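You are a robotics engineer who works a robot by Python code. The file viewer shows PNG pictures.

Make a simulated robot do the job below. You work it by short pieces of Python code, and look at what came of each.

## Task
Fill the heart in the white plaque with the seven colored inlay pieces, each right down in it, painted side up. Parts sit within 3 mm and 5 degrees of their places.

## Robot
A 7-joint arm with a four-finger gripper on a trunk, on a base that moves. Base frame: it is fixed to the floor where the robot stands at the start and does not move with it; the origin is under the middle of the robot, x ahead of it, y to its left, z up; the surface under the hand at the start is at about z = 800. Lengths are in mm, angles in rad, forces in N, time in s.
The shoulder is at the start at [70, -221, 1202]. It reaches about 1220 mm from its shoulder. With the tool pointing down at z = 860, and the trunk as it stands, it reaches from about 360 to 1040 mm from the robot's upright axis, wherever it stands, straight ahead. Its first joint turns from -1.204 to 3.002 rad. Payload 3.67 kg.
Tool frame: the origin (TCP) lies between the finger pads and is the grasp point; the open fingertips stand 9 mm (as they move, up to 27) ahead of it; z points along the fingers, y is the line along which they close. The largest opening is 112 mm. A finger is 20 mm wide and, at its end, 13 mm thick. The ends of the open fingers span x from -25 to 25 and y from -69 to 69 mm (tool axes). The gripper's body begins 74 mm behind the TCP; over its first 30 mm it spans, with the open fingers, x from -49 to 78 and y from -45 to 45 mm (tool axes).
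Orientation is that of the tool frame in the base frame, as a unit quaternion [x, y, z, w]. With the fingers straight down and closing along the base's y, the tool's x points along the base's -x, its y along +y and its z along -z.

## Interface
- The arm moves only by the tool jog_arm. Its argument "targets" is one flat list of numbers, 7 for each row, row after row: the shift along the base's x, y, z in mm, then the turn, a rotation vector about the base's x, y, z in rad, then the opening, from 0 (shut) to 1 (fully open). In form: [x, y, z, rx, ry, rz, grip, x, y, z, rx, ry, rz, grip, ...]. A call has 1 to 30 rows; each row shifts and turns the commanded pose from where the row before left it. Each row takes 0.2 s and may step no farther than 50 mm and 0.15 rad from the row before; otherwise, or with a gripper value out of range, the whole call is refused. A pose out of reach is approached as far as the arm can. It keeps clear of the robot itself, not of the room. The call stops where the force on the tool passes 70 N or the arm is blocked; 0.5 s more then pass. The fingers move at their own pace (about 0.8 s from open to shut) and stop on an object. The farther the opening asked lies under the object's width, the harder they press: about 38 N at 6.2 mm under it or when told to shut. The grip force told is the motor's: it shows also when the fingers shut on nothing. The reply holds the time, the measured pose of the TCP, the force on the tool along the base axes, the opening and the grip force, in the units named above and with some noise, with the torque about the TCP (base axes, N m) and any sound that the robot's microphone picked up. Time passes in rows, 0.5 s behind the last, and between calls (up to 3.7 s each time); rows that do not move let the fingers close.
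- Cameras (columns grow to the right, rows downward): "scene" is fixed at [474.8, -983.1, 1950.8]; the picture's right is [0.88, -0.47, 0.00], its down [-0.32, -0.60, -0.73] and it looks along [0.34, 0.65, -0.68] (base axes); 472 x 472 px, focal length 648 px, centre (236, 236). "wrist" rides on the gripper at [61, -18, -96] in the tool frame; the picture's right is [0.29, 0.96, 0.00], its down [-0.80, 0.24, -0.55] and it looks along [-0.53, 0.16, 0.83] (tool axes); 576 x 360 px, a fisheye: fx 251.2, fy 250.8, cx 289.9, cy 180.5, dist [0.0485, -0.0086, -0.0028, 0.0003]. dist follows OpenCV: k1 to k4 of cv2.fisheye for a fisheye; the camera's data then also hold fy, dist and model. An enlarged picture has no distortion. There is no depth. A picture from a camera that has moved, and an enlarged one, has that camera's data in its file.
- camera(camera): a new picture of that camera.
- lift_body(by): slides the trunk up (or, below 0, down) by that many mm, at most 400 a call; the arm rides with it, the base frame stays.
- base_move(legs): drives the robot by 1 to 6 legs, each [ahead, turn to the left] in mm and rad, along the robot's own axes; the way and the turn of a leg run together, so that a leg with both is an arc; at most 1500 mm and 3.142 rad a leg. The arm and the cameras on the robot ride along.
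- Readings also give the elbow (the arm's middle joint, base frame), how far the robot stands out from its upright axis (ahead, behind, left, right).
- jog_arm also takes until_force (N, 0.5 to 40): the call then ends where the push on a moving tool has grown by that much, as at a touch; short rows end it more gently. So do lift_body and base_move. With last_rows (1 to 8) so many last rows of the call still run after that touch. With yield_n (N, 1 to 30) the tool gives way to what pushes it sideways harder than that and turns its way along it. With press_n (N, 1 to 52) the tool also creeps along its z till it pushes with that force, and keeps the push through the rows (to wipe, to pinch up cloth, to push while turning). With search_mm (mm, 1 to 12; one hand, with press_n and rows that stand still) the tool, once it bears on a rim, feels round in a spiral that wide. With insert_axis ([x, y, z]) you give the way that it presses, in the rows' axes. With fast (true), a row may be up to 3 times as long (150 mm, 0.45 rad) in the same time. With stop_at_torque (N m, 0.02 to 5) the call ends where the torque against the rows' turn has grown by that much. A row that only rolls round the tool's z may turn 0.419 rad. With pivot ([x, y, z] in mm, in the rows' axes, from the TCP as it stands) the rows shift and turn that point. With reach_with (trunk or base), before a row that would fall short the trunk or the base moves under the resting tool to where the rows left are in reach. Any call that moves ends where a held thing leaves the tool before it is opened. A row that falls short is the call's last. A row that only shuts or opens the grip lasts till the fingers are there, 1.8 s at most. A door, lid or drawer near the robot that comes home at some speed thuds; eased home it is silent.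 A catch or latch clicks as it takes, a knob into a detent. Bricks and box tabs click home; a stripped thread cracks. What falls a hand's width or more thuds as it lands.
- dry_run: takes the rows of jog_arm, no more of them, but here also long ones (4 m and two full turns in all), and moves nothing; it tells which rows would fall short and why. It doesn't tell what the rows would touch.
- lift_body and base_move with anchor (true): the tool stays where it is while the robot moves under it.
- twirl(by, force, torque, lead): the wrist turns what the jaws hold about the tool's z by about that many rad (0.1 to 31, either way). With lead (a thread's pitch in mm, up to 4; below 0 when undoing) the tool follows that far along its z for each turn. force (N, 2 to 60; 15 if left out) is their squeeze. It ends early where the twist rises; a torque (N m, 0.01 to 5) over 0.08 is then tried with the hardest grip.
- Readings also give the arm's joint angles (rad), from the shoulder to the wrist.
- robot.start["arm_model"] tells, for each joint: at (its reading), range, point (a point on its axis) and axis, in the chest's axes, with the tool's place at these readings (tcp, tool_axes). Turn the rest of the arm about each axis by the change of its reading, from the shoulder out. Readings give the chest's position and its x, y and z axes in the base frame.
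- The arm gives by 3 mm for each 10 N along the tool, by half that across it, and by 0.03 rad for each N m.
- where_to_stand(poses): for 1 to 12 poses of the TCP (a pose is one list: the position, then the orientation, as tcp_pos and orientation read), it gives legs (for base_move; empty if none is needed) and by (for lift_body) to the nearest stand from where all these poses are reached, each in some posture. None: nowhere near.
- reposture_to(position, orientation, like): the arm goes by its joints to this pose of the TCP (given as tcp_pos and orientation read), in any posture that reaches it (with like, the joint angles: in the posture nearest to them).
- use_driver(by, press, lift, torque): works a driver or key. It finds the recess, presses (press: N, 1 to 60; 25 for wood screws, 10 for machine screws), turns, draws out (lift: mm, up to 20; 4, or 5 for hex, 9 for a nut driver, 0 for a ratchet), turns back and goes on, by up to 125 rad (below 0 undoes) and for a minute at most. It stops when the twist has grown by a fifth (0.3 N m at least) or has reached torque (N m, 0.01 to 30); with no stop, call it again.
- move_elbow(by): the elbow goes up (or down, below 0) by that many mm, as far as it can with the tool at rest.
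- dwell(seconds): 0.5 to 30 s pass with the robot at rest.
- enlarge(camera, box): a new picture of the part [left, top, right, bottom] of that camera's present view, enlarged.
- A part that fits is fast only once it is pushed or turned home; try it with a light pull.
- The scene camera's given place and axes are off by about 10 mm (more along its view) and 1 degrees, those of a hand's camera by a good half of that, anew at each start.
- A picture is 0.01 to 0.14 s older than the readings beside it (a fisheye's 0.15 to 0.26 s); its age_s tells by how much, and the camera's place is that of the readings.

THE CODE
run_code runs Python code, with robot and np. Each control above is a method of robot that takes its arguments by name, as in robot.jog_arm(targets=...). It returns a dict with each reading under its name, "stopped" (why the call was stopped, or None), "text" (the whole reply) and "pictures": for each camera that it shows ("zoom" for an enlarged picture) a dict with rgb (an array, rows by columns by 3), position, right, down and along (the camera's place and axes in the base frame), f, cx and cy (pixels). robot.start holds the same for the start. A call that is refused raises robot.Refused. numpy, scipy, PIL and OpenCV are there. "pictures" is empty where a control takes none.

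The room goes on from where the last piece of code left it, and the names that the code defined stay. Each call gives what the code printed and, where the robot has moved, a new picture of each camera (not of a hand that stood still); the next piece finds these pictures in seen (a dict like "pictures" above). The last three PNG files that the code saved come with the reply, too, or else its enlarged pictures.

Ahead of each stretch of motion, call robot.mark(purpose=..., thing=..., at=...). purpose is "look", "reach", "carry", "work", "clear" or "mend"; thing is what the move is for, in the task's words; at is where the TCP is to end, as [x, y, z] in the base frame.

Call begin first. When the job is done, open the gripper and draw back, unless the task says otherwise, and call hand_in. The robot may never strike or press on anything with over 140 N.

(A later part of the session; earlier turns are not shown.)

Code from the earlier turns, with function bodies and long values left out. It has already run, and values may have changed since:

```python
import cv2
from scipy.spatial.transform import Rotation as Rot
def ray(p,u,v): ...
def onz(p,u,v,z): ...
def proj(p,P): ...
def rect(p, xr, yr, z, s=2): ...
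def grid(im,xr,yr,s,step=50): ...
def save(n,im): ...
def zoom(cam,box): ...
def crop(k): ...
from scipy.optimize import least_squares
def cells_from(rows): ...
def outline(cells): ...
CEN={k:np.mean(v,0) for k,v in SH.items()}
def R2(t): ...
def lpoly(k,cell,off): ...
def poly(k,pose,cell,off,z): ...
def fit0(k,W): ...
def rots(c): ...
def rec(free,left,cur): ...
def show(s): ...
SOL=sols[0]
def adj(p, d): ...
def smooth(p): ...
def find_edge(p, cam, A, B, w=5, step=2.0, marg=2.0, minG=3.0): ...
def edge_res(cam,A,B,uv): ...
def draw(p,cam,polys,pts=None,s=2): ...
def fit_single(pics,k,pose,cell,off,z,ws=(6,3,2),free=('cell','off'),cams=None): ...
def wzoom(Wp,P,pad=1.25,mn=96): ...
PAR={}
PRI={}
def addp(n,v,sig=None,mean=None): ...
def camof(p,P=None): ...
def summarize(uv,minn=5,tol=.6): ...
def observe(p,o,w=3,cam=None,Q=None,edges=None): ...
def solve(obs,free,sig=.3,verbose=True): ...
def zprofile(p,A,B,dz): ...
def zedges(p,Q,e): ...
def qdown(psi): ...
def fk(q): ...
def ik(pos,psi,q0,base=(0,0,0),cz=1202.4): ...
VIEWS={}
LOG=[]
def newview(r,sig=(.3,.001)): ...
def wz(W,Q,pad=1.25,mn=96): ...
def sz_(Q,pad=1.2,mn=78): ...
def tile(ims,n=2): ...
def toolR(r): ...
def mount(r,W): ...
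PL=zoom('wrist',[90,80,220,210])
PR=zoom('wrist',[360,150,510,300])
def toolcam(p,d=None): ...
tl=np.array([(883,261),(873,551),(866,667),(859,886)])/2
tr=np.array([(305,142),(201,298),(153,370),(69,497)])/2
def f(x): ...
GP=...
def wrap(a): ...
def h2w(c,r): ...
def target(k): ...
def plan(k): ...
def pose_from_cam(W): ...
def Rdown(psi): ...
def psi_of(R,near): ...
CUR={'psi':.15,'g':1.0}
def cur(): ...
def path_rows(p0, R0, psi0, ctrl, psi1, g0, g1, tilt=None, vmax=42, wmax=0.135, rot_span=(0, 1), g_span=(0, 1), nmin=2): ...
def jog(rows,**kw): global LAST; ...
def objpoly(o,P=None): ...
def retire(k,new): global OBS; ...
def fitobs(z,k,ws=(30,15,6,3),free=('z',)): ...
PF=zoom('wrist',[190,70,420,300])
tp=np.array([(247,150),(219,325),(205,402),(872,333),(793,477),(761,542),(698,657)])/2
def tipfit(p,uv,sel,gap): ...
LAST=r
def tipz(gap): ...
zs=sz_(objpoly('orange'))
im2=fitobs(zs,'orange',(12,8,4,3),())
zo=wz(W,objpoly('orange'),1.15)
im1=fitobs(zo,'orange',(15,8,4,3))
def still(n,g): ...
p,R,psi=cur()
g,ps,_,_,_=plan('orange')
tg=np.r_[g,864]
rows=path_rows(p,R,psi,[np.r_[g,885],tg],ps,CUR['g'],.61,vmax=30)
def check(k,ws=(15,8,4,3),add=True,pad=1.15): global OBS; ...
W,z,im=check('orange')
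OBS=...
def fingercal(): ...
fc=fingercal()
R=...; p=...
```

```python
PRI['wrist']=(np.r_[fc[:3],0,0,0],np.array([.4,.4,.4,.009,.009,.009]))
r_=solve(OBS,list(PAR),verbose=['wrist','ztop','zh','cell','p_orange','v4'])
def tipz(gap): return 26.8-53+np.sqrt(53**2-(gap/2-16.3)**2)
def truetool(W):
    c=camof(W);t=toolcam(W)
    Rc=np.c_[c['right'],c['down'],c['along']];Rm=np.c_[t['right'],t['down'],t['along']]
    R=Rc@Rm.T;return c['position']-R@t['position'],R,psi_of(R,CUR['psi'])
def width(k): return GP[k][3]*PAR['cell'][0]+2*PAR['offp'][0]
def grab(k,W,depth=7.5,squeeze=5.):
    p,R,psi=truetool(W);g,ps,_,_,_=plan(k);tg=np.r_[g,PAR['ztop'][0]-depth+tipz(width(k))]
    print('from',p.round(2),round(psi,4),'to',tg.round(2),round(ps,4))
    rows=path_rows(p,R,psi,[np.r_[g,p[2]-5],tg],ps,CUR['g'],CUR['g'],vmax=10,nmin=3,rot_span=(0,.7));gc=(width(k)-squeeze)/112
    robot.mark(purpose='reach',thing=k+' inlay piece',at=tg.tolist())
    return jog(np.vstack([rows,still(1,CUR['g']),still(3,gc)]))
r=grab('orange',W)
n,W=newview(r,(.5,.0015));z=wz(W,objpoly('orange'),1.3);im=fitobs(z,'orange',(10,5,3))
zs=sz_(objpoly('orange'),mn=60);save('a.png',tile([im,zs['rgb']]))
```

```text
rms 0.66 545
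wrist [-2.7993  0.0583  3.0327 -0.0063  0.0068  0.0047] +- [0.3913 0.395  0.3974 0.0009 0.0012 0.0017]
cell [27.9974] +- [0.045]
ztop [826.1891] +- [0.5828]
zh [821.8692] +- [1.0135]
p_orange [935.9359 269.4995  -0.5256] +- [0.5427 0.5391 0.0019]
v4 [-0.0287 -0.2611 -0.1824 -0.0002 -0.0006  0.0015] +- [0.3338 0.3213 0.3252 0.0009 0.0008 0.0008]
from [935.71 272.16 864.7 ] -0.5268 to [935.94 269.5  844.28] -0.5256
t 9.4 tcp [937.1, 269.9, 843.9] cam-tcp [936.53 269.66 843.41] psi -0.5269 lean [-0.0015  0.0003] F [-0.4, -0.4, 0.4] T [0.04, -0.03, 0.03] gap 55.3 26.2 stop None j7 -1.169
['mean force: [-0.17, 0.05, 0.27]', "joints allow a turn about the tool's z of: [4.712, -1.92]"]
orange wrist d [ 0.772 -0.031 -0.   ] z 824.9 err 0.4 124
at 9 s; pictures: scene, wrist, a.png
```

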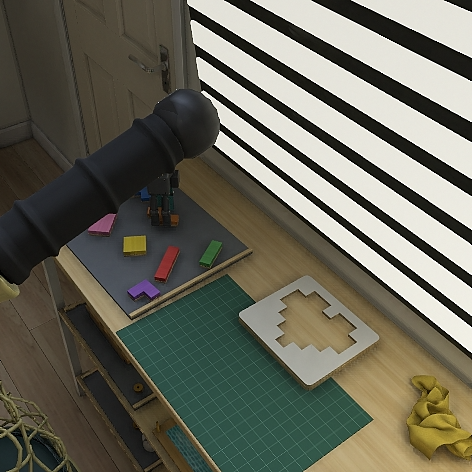

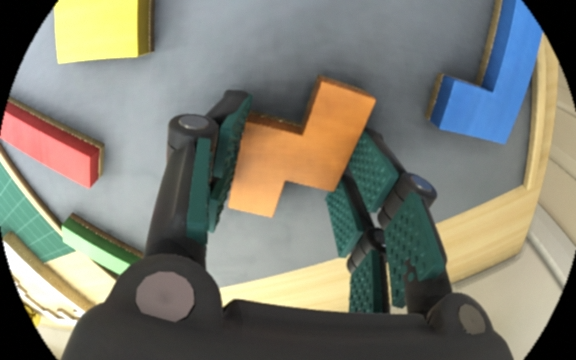

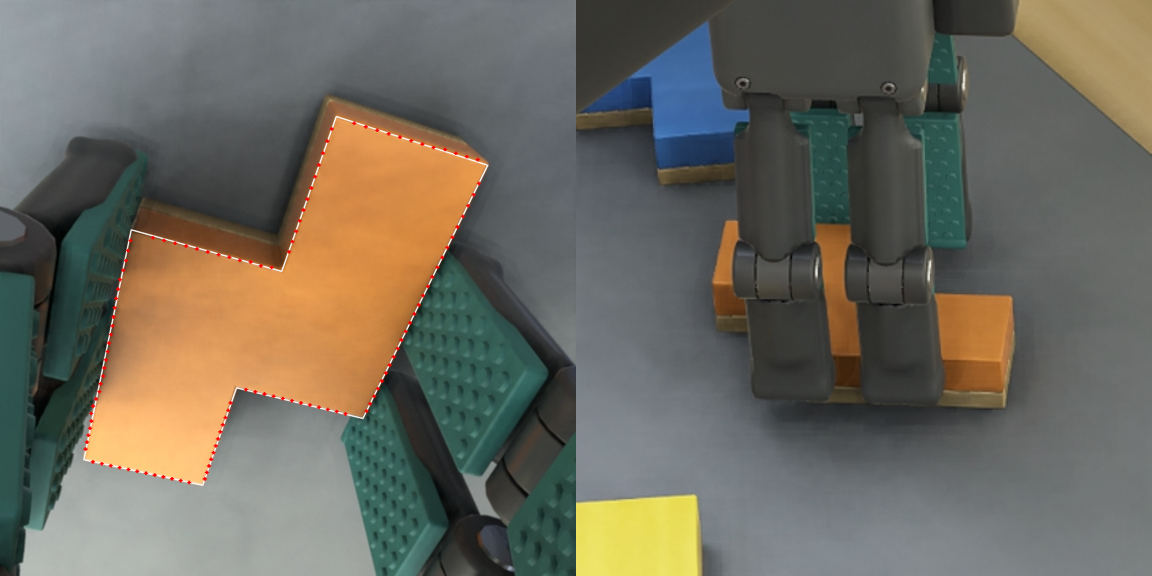

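```python
def T_(R,t): T=np.eye(4);T[:3,:3]=R;T[:3,3]=t;return T
def Rz(a): return Rot.from_rotvec([0,0,a]).as_matrix()
def tf(T,P): return P@T[:3,:3].T+T[:3,3]
def lp3(k):
    L=lpoly(k,PAR['cell'][0],PAR['offh' if k=='heart' else 'offp'][0]);return np.c_[L,np.zeros(len(L))]
def tiltR(): return Rot.from_rotvec([PAR['tilt'][1],-PAR['tilt'][0],0]).as_matrix()
def Theart(): return T_(tiltR()@Rz(PAR['p_heart'][2]),np.r_[PAR['p_heart'][:2],PAR['zh'][0]])
HP,DP=17.2,7.8
def Tnom(k,up=0,bias=(0,0)):
    # piece (top face) in the heart's frame
    q,cs=SOL[k];m=(np.mean(list(cs),0)-CEN['heart'])*PAR['cell'][0]
    return T_(Rz(q*np.pi/2),np.r_[m+bias,HP-DP+up])
def dT(x,T): return T_(Rot.from_rotvec(x[3:]).as_matrix()@T[:3,:3],T[:3,3]+x[:3])
def fit6(pics,cams,k,T0,sig,ws=(10,5,3,2),edges=None,quiet=False):
    L=lp3(k);x=np.zeros(6);sig=np.array(sig,float)
    for w in ws:
        Q=tf(dT(x,T0),L);ob=[]
        for p,c in zip(pics,cams):
            for e in (range(len(Q)) if edges is None else edges):
                uv=find_edge(p,c,Q[e],Q[(e+1)%len(Q)],w);s=summarize(uv,tol=.8)
                if s is not None: ob.append((p,c,e,s[0],min(1,np.sqrt(s[1]/12))))
        def f(x):
            Q=tf(dT(x,T0),L);r=np.concatenate([edge_res(c,Q[e],Q[(e+1)%len(Q)],uv)*wt/.3 for p,c,e,uv,wt in ob])
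            return np.r_[np.sign(r)*np.sqrt(2*np.log1p(r*r/2)+1e-18),x/sig]
        s=least_squares(f,x,x_scale=sig);x=s.x
    Q=tf(dT(x,T0),L);res=np.concatenate([edge_res(c,Q[e],Q[(e+1)%len(Q)],uv) for p,c,e,uv,wt in ob])
    sd=np.sqrt(np.diag(np.linalg.inv(s.jac.T@s.jac)))
    if not quiet: print(k,'dx',x[:3].round(2),x[3:].round(4),'sd',sd[:3].round(2),sd[3:].round(4),'med',np.median(np.abs(res)).round(2),'edges',len(ob))
    ims=[draw(p,c,[Q],np.vstack([o[3] for o in ob if o[0] is p]+[np.zeros((1,2))]),s=1) for p,c in zip(pics,cams)]
    return dT(x,T0),ims
def Ttool(W):
    p,R,psi=truetool(W);return T_(R,p)
def inhand(k,W,T0,sig=(3,3,3,.02,.02,.03),ws=(10,5,3,2)):
    z=wz(W,tf(Ttool(W)@T0,lp3(k)),1.15)
    T,ims=fit6([z],[toolcam(z)],k,T0,sig,ws)
    print(' in hand',T[:3,3].round(2),'normal',T[:3,2].round(4));return T,ims
def Ttray(k): return T_(Rz(PAR['p_'+k][2]),np.r_[PAR['p_'+k][:2],PAR['ztop'][0]])
HELD,ims=inhand('orange',W,np.linalg.inv(Ttool(W))@Ttray('orange'))
def split(T,near):
    psi=psi_of(T[:3,:3],near);e=Rot.from_matrix(T[:3,:3]@Rdown(psi).T).as_rotvec();return T[:3,3],psi,e
def symfix(k,Th):
    # choose the symmetric copy of the held frame that the plan turns into place
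    d=plan(k)[4];a=PAR['p_'+k][2]+d-target(k)[2];a=np.round(a/(np.pi/2))*np.pi/2
    return Th@T_(Rz(-a),np.zeros(3))
HELD=symfix('orange',HELD)
Tt=Theart()@Tnom('orange',up=DP+8)@np.linalg.inv(HELD);print(split(Tt,plan('orange')[3]))
save('a.png',ims[0])
```

```text
orange dx [-0.47  0.25  0.89] [ 0.0072  0.0072 -0.0009] sd [0.05 0.03 0.1 ] [0.0031 0.0025 0.0009] med 0.23 edges 8
 in hand [-0.03 -0.16 18.11] normal [-0.0077  0.0058 -1.    ]
(array([1103.7633, -292.3014,  865.2049]), np.float64(0.16338735631897627), array([ 0.0042,  0.007 , -0.    ]))
at 9 s; pictures: a.png
```

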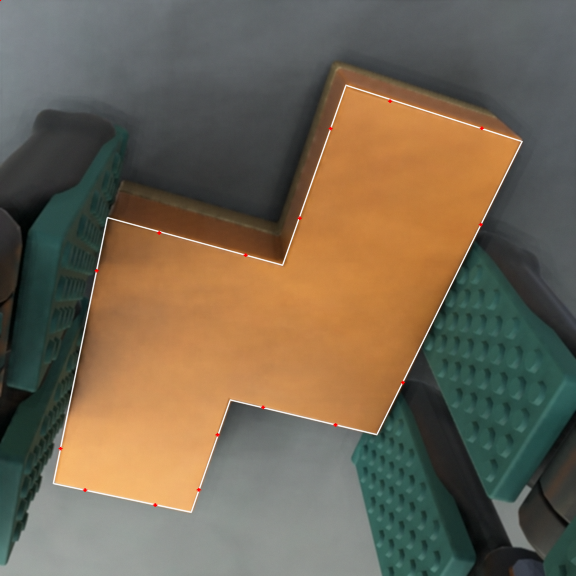

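```python
TRAYT=np.linalg.inv(Ttool(W))@Ttray('orange')
HELD,ims=inhand('orange',W,TRAYT,sig=(3,3,3,.001,.001,.03));HELD=symfix('orange',HELD)
def carry(k,W,up,lift=65):
    p,R,psi=truetool(W);tg,ps,e=split(Theart()@Tnom(k,up=up)@np.linalg.inv(HELD),plan(k)[3])
    h=max(p[2],tg[2]-25)+lift
    rows=path_rows(p,R,psi,[np.r_[p[:2],h],np.r_[p[:2],h],np.r_[tg[:2],h+5],np.r_[tg[:2],h+5],tg],ps,CUR['g'],CUR['g'],tilt=e,rot_span=(.06,.94),vmax=45)
    rows=np.vstack([rows,still(2,CUR['g'])]);print(len(rows),'rows; to',tg.round(2),round(ps,4),e.round(4))
    t=robot.dry_run(targets=rows.ravel().tolist())['text']
    if 'every row is in reach' not in t: print(t);return None
    robot.mark(purpose='carry',thing=k+' inlay piece',at=(tg-[0,0,up]).tolist())
    CUR['psi']=ps;return jog(rows)
r=carry('orange',W,DP+8)
```

```text
orange dx [-0.69  0.3   1.24] [-0.      0.0006  0.0009] sd [0.06 0.03 0.09] [0.001  0.0009 0.0008] med 0.25 edges 8
 in hand [-0.25 -0.11 18.46] normal [-0.0012 -0.0015 -1.    ]
19 rows; to [1103.65 -292.24  865.56] 0.1652 [-0.004   0.0124  0.    ]
t 14.3 tcp [1104.8, -291.5, 863.2] cam-tcp [1104.06 -291.66  865.18] psi 0.1623 lean [-0.0042  0.0159] F [0.5, 0.6, -0.3] T [0.04, 0.01, 0.03] gap 55.3 25.6 stop None j7 -2.656
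['mean force: [0.29, -0.25, -0.47]', "joints allow a turn about the tool's z of: [6.109, -0.349]"]
at 14 s; pictures: scene, wrist, 087_zoom.png
```

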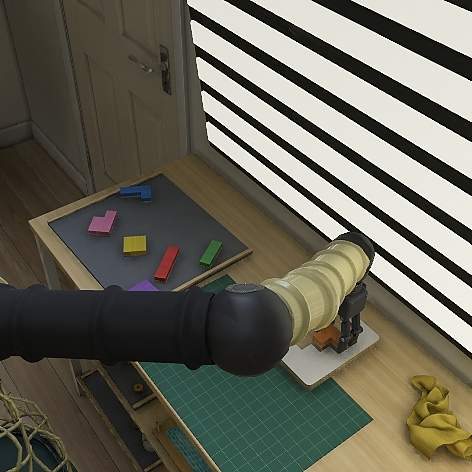

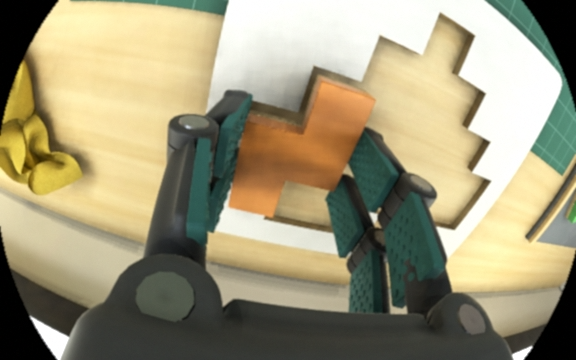

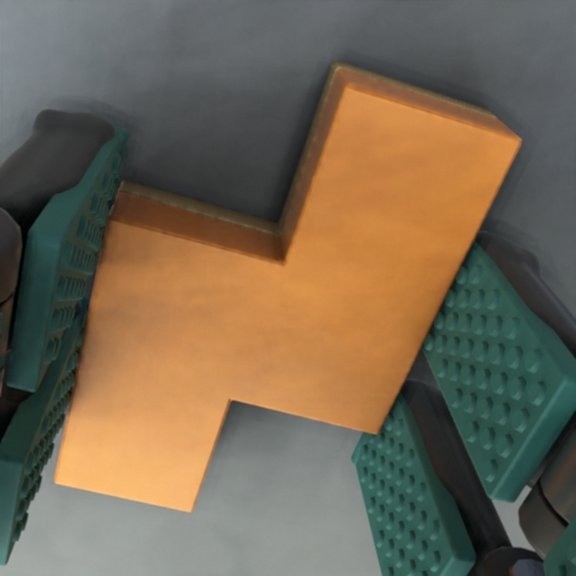

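```python
def wzs(W,boxes):
    out=[]
    for b in boxes:
        z=zoom('wrist',b);z['cam']='wrist';z['view']=W['view'];out.append(z)
    return out
n,W=newview(r,(.7,.002))
HELD2,im0=inhand('orange',W,HELD,sig=(3,3,3,.002,.002,.03))
zz=wzs(W,[[350,0,500,150],[380,100,520,240],[230,40,400,210],[220,130,360,270]])
Th,ims=fit6(zz,[camof(z) for z in zz],'heart',Theart(),(3,3,3,.01,.01,.01),ws=(15,8,4,3))
rel=np.linalg.inv(Th)@Ttool(W)@HELD2
def relerr(k,rel):
    N=Tnom(k);d=rel[:3,3]-N[:3,3];e=Rot.from_matrix(rel[:3,:3]@N[:3,:3].T).as_rotvec();print(k,'off its place (u,v,up)',d.round(2),'turn',e.round(4));return d,e
relerr('orange',rel)
zs=sz_(tf(Ttool(W)@HELD2,lp3('orange')),mn=78)
im5=draw(zs,camof(zs),[tf(Ttool(W)@HELD2,lp3('orange')),objpoly('heart')],s=1)
save('a.png',tile(im0+ims+[im5],3))
```

```text
orange dx [-0.02  0.14  0.16] [ 0.0002 -0.0006  0.0014] sd [0.05 0.04 0.1 ] [0.0018 0.0018 0.001 ] med 0.26 edges 8
 in hand [-0.27  0.03 18.62] normal [-0.0005 -0.0013 -1.    ]
heart dx [-1.6  -0.96 -0.9 ] [ 0.0001  0.0003 -0.0006] sd [0.02 0.03 0.04] [0.0005 0.0006 0.0003] med 0.13 edges 24
orange off its place (u,v,up) [-1.34  2.21 16.2 ] turn [-0.0026 -0.     -0.0037]
at 14 s; pictures: a.png
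```

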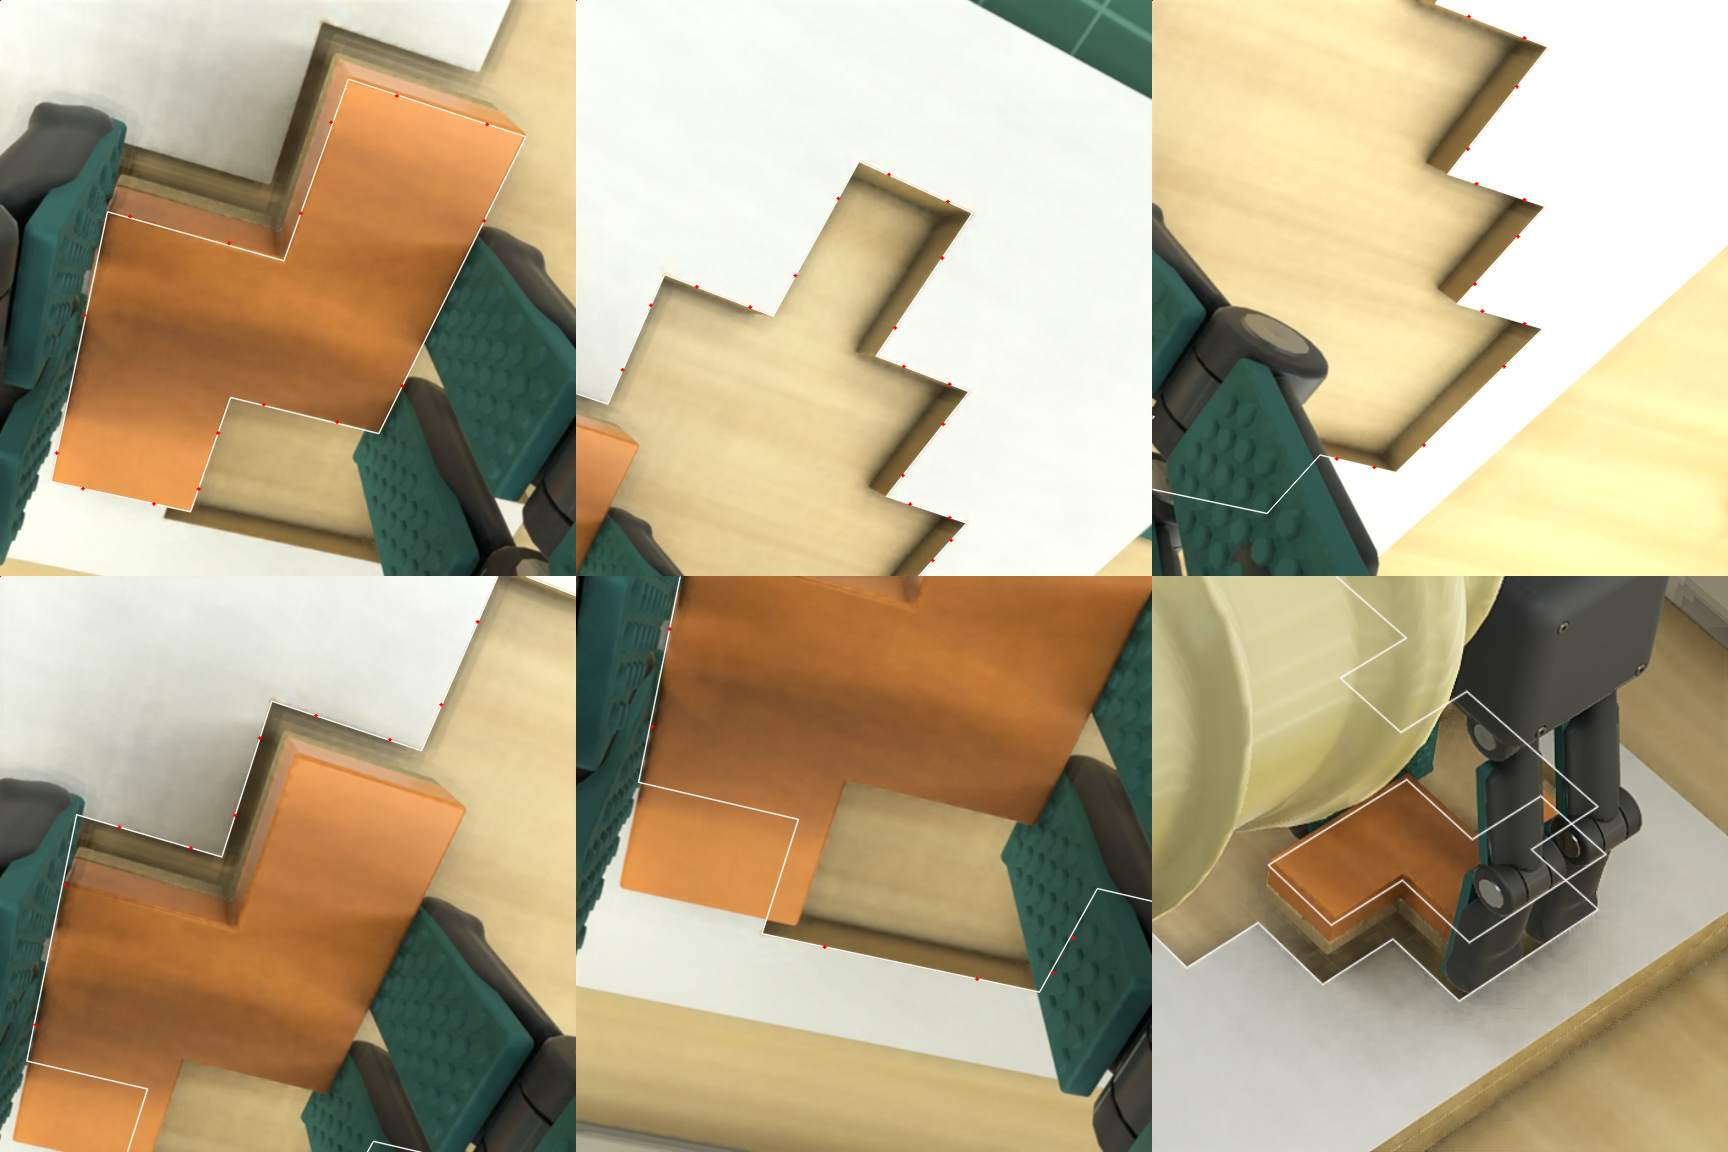

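```python
def addheart(zz,Th,name='heart'):
    global OBS
    Q=tf(Th,lp3('heart'));m=0
    for z in zz:
        for ob in observe(z,name,3,Q=Q):
            e=ob[2]
            if np.abs(edge_res(camof(z),Q[e],Q[(e+1)%len(Q)],ob[3])).max()<.9: OBS.append(ob);m+=1
    return m
print(addheart(zz,Th))
r_=solve(OBS,list(PAR),verbose=['scene','wrist','ztop','zh','cell','offp','offh','tilt','p_heart',W['view']])
def scenecheck(k,rel,edges=None):
    T0=Theart()@rel;zs=sz_(tf(T0,lp3(k)),mn=78)
    T,ims=fit6([zs],[camof(zs)],k,T0,(2,2,.01,.0005,.0005,.02),ws=(5,3,2),edges=edges)
    print('scene:',end=' ');relerr(k,np.linalg.inv(Theart())@T);return ims
ims=scenecheck('orange',rel);save('a.png',ims[0])
```

```text
21
rms 0.65 599
scene [  8.4127 -14.1122  15.1824   0.007    0.0039  -0.0092] +- [1.4636 0.8021 1.6077 0.0004 0.0009 0.0008]
wrist [-2.8165  0.1664  3.0993 -0.0064  0.0057  0.0064] +- [0.3821 0.388  0.3946 0.0008 0.001  0.0012]
cell [28.0058] +- [0.0309]
offp [-0.422] +- [0.011]
offh [0.4025] +- [0.0161]
ztop [826.0467] +- [0.5184]
zh [821.5635] +- [0.7013]
tilt [-0.0137 -0.0025] +- [0.0006 0.0005]
p_heart [1091.0553 -224.0835   -1.4073] +- [0.6121 0.6163 0.0012]
v6 [ 0.0614  0.7588 -0.1407 -0.0007  0.0003 -0.0006] +- [0.5771 0.5448 0.5802 0.001  0.001  0.0008]
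orange dx [0.09 0.54 0.  ] [-0.      0.      0.0083] sd [0.07 0.1  0.01] [0.0005 0.0005 0.0035] med 0.28 edges 7
scene: orange off its place (u,v,up) [-1.88  2.39 16.2 ] turn [-0.0027 -0.0001  0.0046]
at 14 s; pictures: a.png
```

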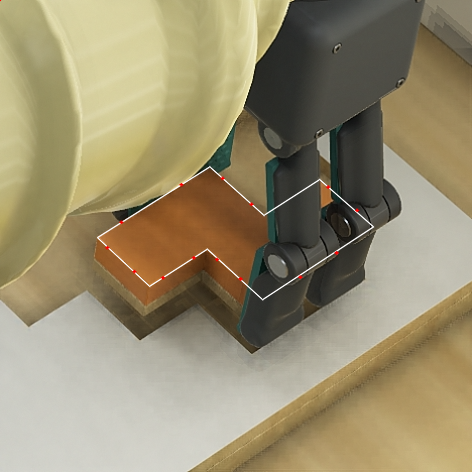

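```python
def delta(k,W,Th,up,bias=(0,0),tiltgain=1.):
    T0=Ttool(W);Tp=T0@HELD;Td=Th@Tnom(k,up,bias)
    e=Rot.from_matrix(Td[:3,:3]@Tp[:3,:3].T).as_rotvec();e[:2]*=tiltgain
    R=Rot.from_rotvec(e).as_matrix()
    return np.r_[Td[:3,3]-R@(Tp[:3,3]-T0[:3,3])-T0[:3,3],e]
def measure(k,boxes,ws=(12,6,3),tsig=.002,add=False,edges=None):
    global HELD,W,Th,rel,zz
    n,W=newview(LAST,(.7,.002))
    HELD,im0=inhand(k,W,HELD,sig=(2,2,2,tsig,tsig,.03))
    zz=wzs(W,boxes)
    Th,ims=fit6(zz,[camof(z) for z in zz],'heart',Theart(),(3,3,3,.003,.003,.01),ws=ws,edges=edges)
    rel=np.linalg.inv(Th)@Ttool(W)@HELD;relerr(k,rel)
    if add: addheart(zz,Th)
    save('a.png',tile(im0+ims,3))
HELD=HELD2
n,W=VIEWS['v6'][1]['view'],VIEWS['v6'][1]
Th,_=fit6(zz,[camof(z) for z in zz],'heart',Theart(),(3,3,3,.01,.01,.01),ws=(8,4,3))
d=delta('orange',W,Th,DP+2,(-.2,0));print(d)
rows=np.array([np.r_[d*.6,CUR['g']],np.r_[d*.4,CUR['g']]])
r=jog(np.vstack([rows,still(2,CUR['g'])]))
BO=[[350,0,500,150],[380,100,520,240],[230,40,400,210],[220,130,360,270]]
measure('orange',BO)
```

```text
heart dx [-0.02  0.06 -0.04] [ 0.0002 -0.0004  0.0003] sd [0.02 0.03 0.04] [0.0005 0.0006 0.0003] med 0.13 edges 24
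[-1.9309 -1.5687 -6.3989  0.0005 -0.0027  0.0018]
t 15.2 tcp [1103.5, -292.9, 858.6] cam-tcp [1102.68 -291.42  858.81] psi 0.172 lean [-0.0022  0.0129] F [0.8, -0.9, -0.8] T [-0.02, 0.01, 0.0] gap 55.3 25.6 stop None j7 -2.663
['mean force: [-0.14, -0.11, -1.07]', "joints allow a turn about the tool's z of: [6.109, -0.349]"]
orange dx [ 0.34 -0.24 -0.45] [-0.0006 -0.0019 -0.001 ] sd [0.04 0.03 0.08] [0.0017 0.0014 0.0009] med 0.2 edges 8
 in hand [ 0.07 -0.21 18.17] normal [ 0.0014 -0.0019 -1.    ]
heart dx [-0.11  1.75 -0.95] [ 0.0011 -0.003   0.0007] sd [0.02 0.03 0.03] [0.0004 0.0005 0.0003] med 0.1 edges 21
orange off its place (u,v,up) [ 0.26 -0.25 10.65] turn [-0.0009  0.0014  0.0078]
at 15 s; pictures: scene, wrist, a.png
```

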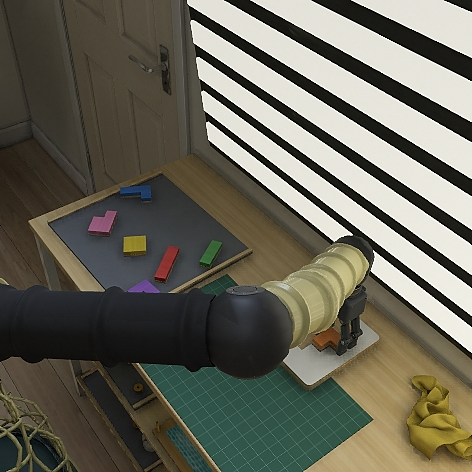

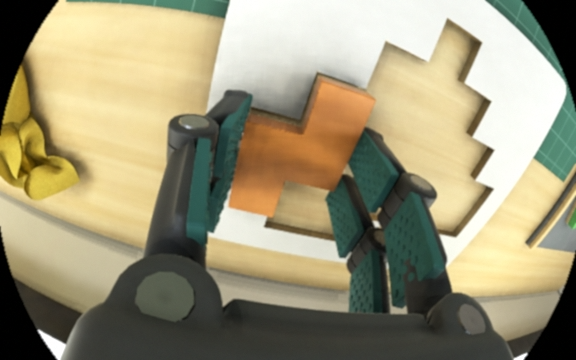

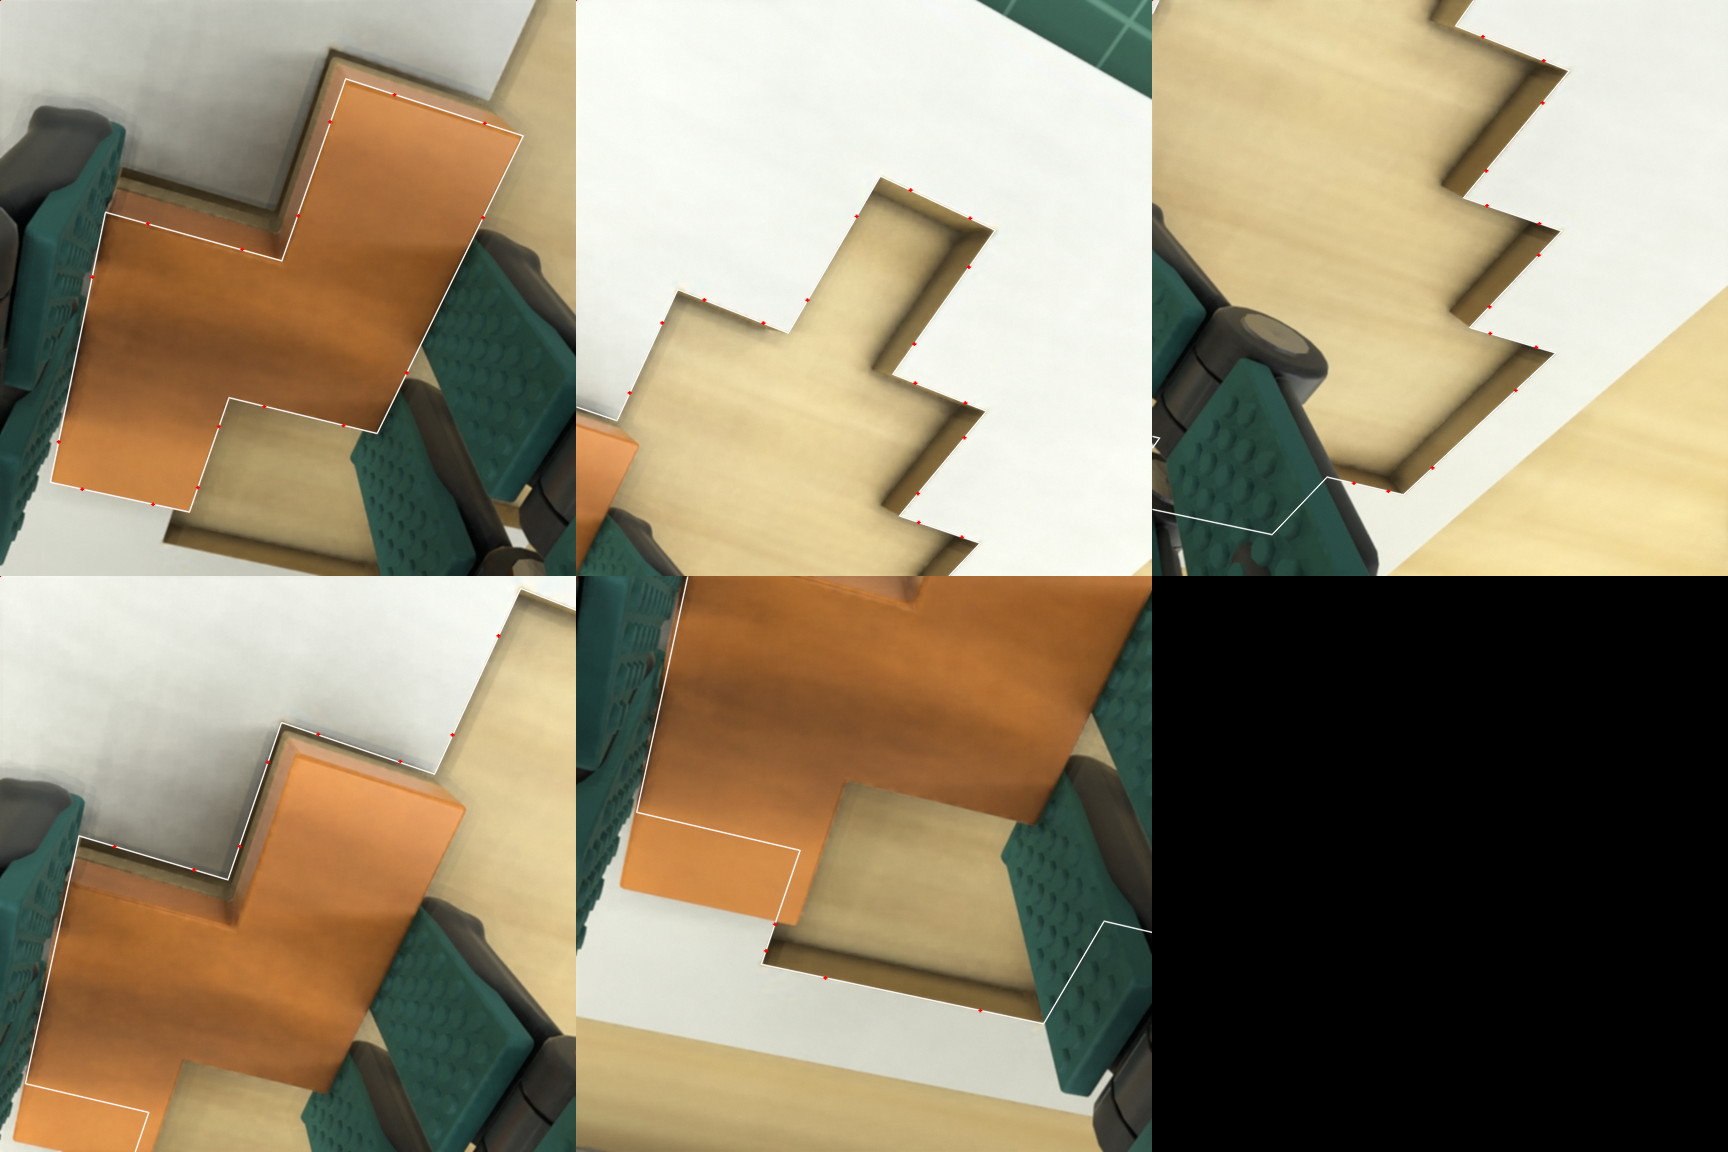

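```python
def insert(k,bias0=(0,0),bias1=None,over=.8,yawgain=.6,force=6,step=2.6):
    up=rel[2,3]-Tnom(k)[2,3];g=CUR['g'];bias1=bias0 if bias1 is None else bias1
    d=delta(k,W,Th,up-1.0,bias0);d[3:]*=yawgain
    rest=up-1.0+over;n=int(np.ceil(rest/step));nz=Th[:3,2]
    rows=[np.r_[d,g]]+[np.r_[-nz*rest/n,0,0,0,g] for i in range(n)]
    rows[-1][:3]+=Th[:3,:2]@(np.array(bias1)-bias0)
    return jog(np.vstack([rows,still(2,g)]),until_force=force)
r=insert('orange',(-.1,0),(.3,-.1))
measure('orange',BO)
```

```text
t 17.0 tcp [1101.2, -292.7, 847.5] cam-tcp [1102.02 -292.07  848.63] psi 0.1652 lean [-0.0019  0.0144] F [1.8, 0.7, 0.4] T [-0.01, -0.11, -0.01] gap 55.3 26.3 stop None j7 -2.653
['mean force: [1.78, 0.74, 1.15]', "joints allow a turn about the tool's z of: [6.109, -0.349]"]
orange dx [-0.03  0.03  0.1 ] [ 0.0004 -0.0019  0.0008] sd [0.04 0.04 0.1 ] [0.0016 0.0015 0.0008] med 0.21 edges 7
 in hand [ 0.05 -0.18 18.27] normal [ 0.0033 -0.0015 -1.    ]
heart dx [-0.24  0.72 -1.03] [0.0017 0.0004 0.0009] sd [0.02 0.03 0.03] [0.0004 0.0005 0.0003] med 0.17 edges 23
orange off its place (u,v,up) [-0.24 -0.65  0.53] turn [ 0.0028  0.0004 -0.    ]
at 17 s; pictures: scene, wrist, a.png
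```

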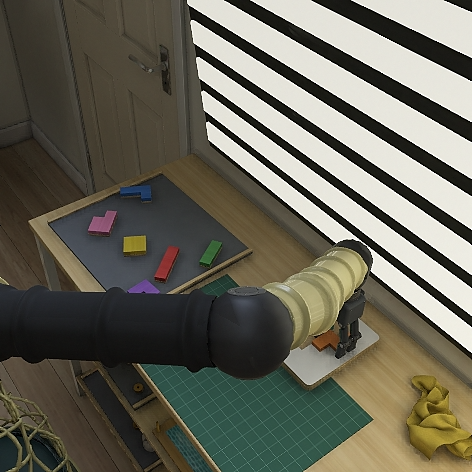

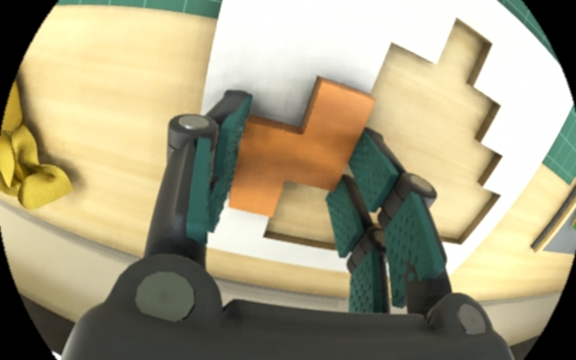

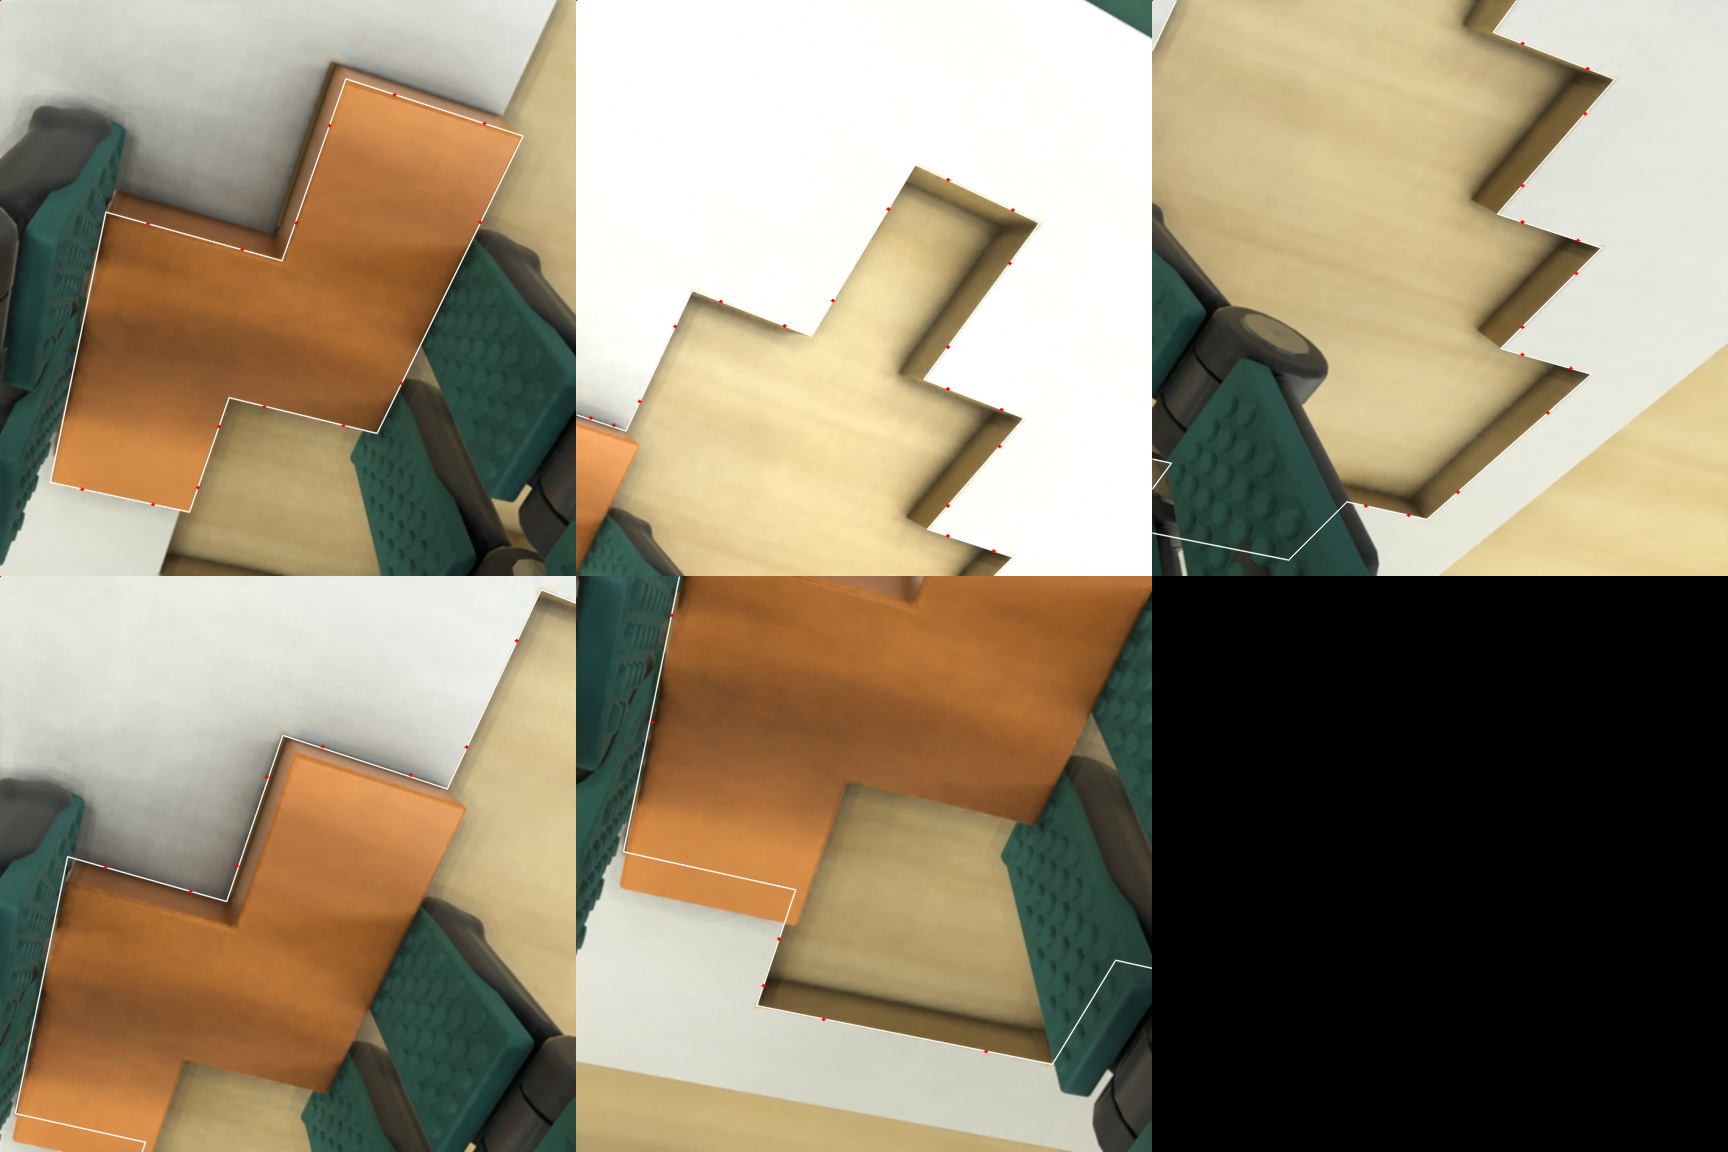

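```python
def release(k,shift=(0,0),down=.8,openby=8):
    g=CUR['g'];go=(width(k)+openby)/112
    row=np.r_[Th[:3,:2]@np.array(shift)-Th[:3,2]*down,0,0,0,g]
    return np.vstack([row,still(1,g),still(2,go)]),go
def approach(k,p,R,psi,g0,pre=None,lift=60,openby=13):
    g,ps,_,_,_=plan(k);gap=width(k)+openby;tg=np.r_[g,PAR['ztop'][0]+tipz(gap)+12];h=p[2]+lift
    rows=path_rows(p,R,psi,[np.r_[p[:2],h],np.r_[p[:2],h],np.r_[g,h],np.r_[g,h],tg],ps,g0,gap/112,rot_span=(.08,.95),g_span=(.15,.7),vmax=45)
    rows=np.vstack([rows,still(2,gap/112)]);print(len(rows),'rows; to',tg.round(2),round(ps,4))
    if len(rows)>30: rows=rows[:30]
    t=robot.dry_run(targets=rows.ravel().tolist())['text']
    if 'every row is in reach' not in t: print(t);return None
    robot.mark(purpose='reach',thing=k+' inlay piece',at=(tg-[0,0,20]).tolist())
    CUR['psi']=ps;return jog(rows)
def letgo(k,**kw):
    rows,go=release(k,**kw);robot.mark(purpose='clear',thing=k+' inlay piece',at=truetool(W)[0].tolist());return jog(rows)
r=letgo('orange',shift=(.7,.2))
p,R,psi=cur()
r=approach('red',p,R,psi,CUR['g'])
```

```text
t 18.1 tcp [1101.3, -293.9, 846.3] cam-tcp [1103.43 -291.8   846.81] psi 0.1625 lean [-0.0017  0.0131] F [0.6, 0.3, -0.2] T [-0.02, 0.0, 0.02] gap 62.6 0.1 stop None j7 -2.655
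['mean force: [-0.06, 0.18, 0.83]', "joints allow a turn about the tool's z of: [6.109, -0.349]"]
16 rows; to [876.12  99.95 864.71] 0.8424
t 21.6 tcp [876.2, 98.6, 864.5] cam-tcp [876.21  97.99 865.26] psi 0.8428 lean [ 0.0024 -0.0008] F [0.1, 0.0, -0.2] T [0.03, 0.02, -0.01] gap 40.0 0.1 stop None j7 -2.395
['mean force: [-0.07, -0.26, -0.55]', "joints allow a turn about the tool's z of: [6.109, -0.524]"]
at 22 s; pictures: scene, wrist
```

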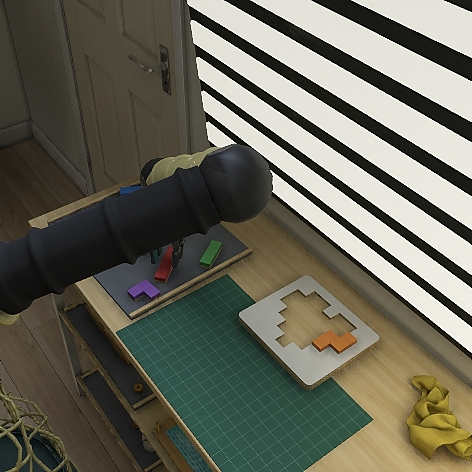

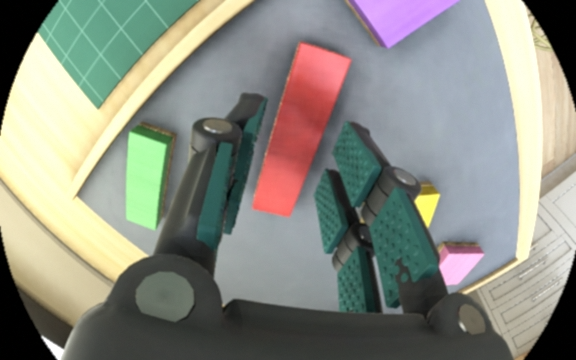

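```python
for v in VIEWS:
    if v not in ('v1','v2'): PRI[v]=(np.zeros(6),np.array([.7]*3+[.0015]*3))
PRI['v0']=PRI['v3']
PLACED={}
def plaquecheck(ks):
    zs=[zoom('scene',b) for b in ([270,283,360,373],[268,284,346,362],[284,295,362,373])]
    for z in zs: z['cam']='scene'
    cams=[camof(z) for z in zs]
    Ths,_=fit6(zs,cams,'heart',Theart(),(3,3,.01,.0003,.0003,.02),ws=(8,4,2),edges=HE)
    Qs=[]
    for k in ks:
        T,_=fit6(zs,cams,k,Ths@Tnom(k),(2,2,.01,.0003,.0003,.03),ws=(5,3,2),quiet=True)
        PLACED[k]=np.linalg.inv(Ths)@T;relerr(k,PLACED[k]);Qs.append(tf(T,lp3(k)))
    save('b.png',np.hstack([cv2.resize(zs[0]['rgb'],None,fx=2,fy=2,interpolation=cv2.INTER_CUBIC),draw(zs[0],cams[0],Qs+[tf(Ths,lp3('heart'))])]))
HE=None
plaquecheck(['orange'])
def prepick(k,others=()):
    global W,OBS
    n,W=newview(LAST,(.7,.0015));ims=[]
    for o in (k,)+tuple(others):
        z=wz(W,objpoly(o),1.15);ims.append(fitobs(z,o,(20,10,5,3)));z['o']=o;NEW.append(z)
    save('a.png',tile(ims,min(3,len(ims))))
def commit(k):
    global OBS
    for z in NEW: OBS+=observe(z,z['o'],3,Q=z['Q'])
    NEW.clear();solve(OBS,list(PAR),verbose=['wrist','ztop','cell','p_'+k,W['view']])
NEW=[]
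prepick('red',['green','purple'])
```

```text
heart dx [-0.06 -0.05  0.  ] [ 0.     -0.0001 -0.0004] sd [0.02 0.02 0.01] [0.0002 0.0003 0.0003] med 0.03 edges 58
orange off its place (u,v,up) [-0.08 -0.18 -0.  ] turn [-0.     -0.      0.0004]
red wrist d [ 0.689 -1.45  -0.001] z 831.86 err 0.07 118
green wrist d [-0.245 -0.2   -0.002] z 826.58 err 0.15 104
Traceback (most recent call last):
  File "code31", line 22, in prepick
    z=wz(W,objpoly(o),1.15);ims.append(fitobs(z,o,(20,10,5,3)));z['o']=o;NEW.append(z)
                                       ~~~~~~^^^^^^^^^^^^^^^^^
  File "code18", line 14, in fitobs
    x,e,m,ob=fit_single([z],k,PAR['p_'+k],PAR['cell'][0],PAR['offp'][0],PAR['ztop'][0],ws=ws,free=free,cams=[camof(z)])
             ~~~~~~~~~~^^^^^^^^^^^^^^^^^^^^^^^^^^^^^^^^^^^^^^^^^^^^^^^^^^^^^^^^^^^^^^^^^^^^^^^^^^^^^^^^^^^^^^^^^^^^^^^^
  File "code7", line 60, in fit_single
    r=least_squares(f,x[idx],loss='soft_l1',f_scale=.3);x[idx]=r.x
  File "code7", line 59, in f
    return np.concatenate([edge_res(c,Q[e],Q[(e+1)%len(Q)],uv) for c,e,uv in ob])
           ~~~~~~~~~~~~~~^^^^^^^^^^^^^^^^^^^^^^^^^^^^^^^^^^^^^^^^^^^^^^^^^^^^^^^^
ValueError: need at least one array to concatenate
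at 22 s; pictures: b.png
```

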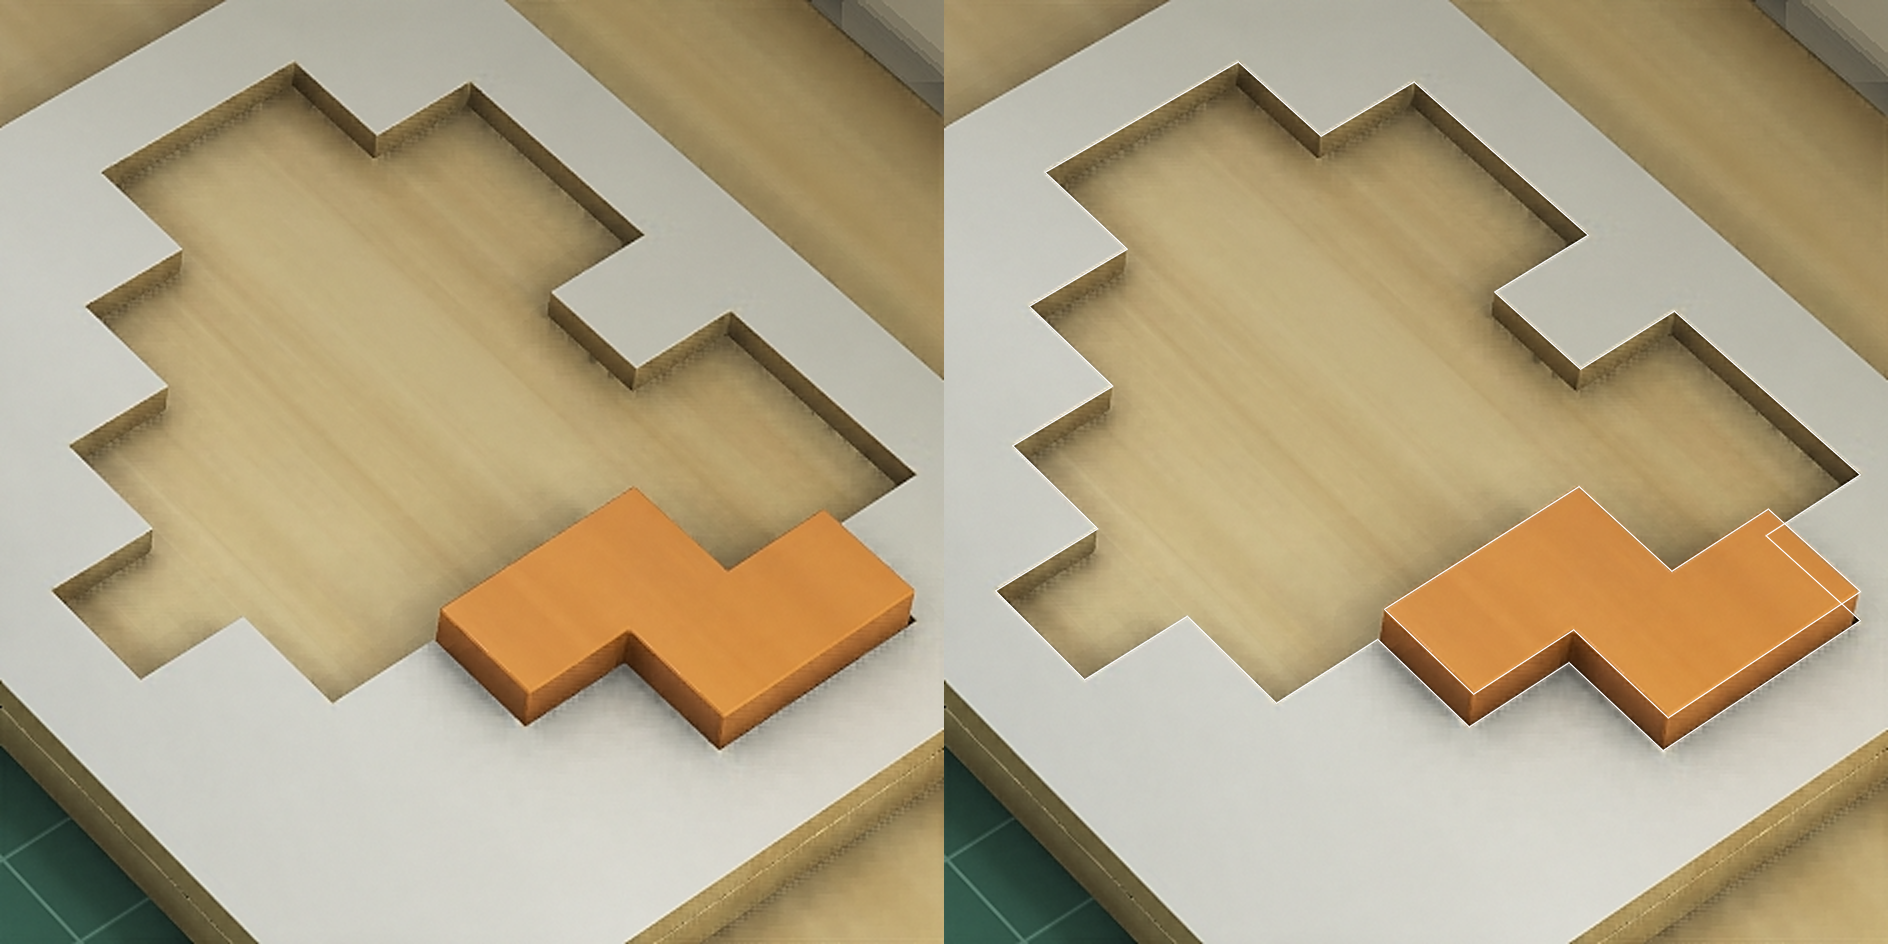

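```python
NEW.clear()
def prepick(k,others=(),ws=(10,5,3),fresh=True):
    global W,OBS
    if fresh: n,W=newview(LAST,(.7,.0015))
    ims=[]
    for o in (k,)+tuple(others):
        try:
            z=wz(W,objpoly(o),1.15);ims.append(fitobs(z,o,ws));z['o']=o;NEW.append(z)
        except ValueError: print(o,'not seen')
    save('a.png',tile(ims,min(3,len(ims))))
prepick('red',['green','pink'],ws=(8,4,3),fresh=False)
```

```text
red wrist d [ 0.689 -1.45  -0.001] z 831.86 err 0.07 118
green wrist d [-0.242 -0.198 -0.002] z 826.58 err 0.14 104
pink wrist d [ 0.958 -2.363  0.007] z 827.68 err 0.09 77
at 22 s; pictures: a.png
```

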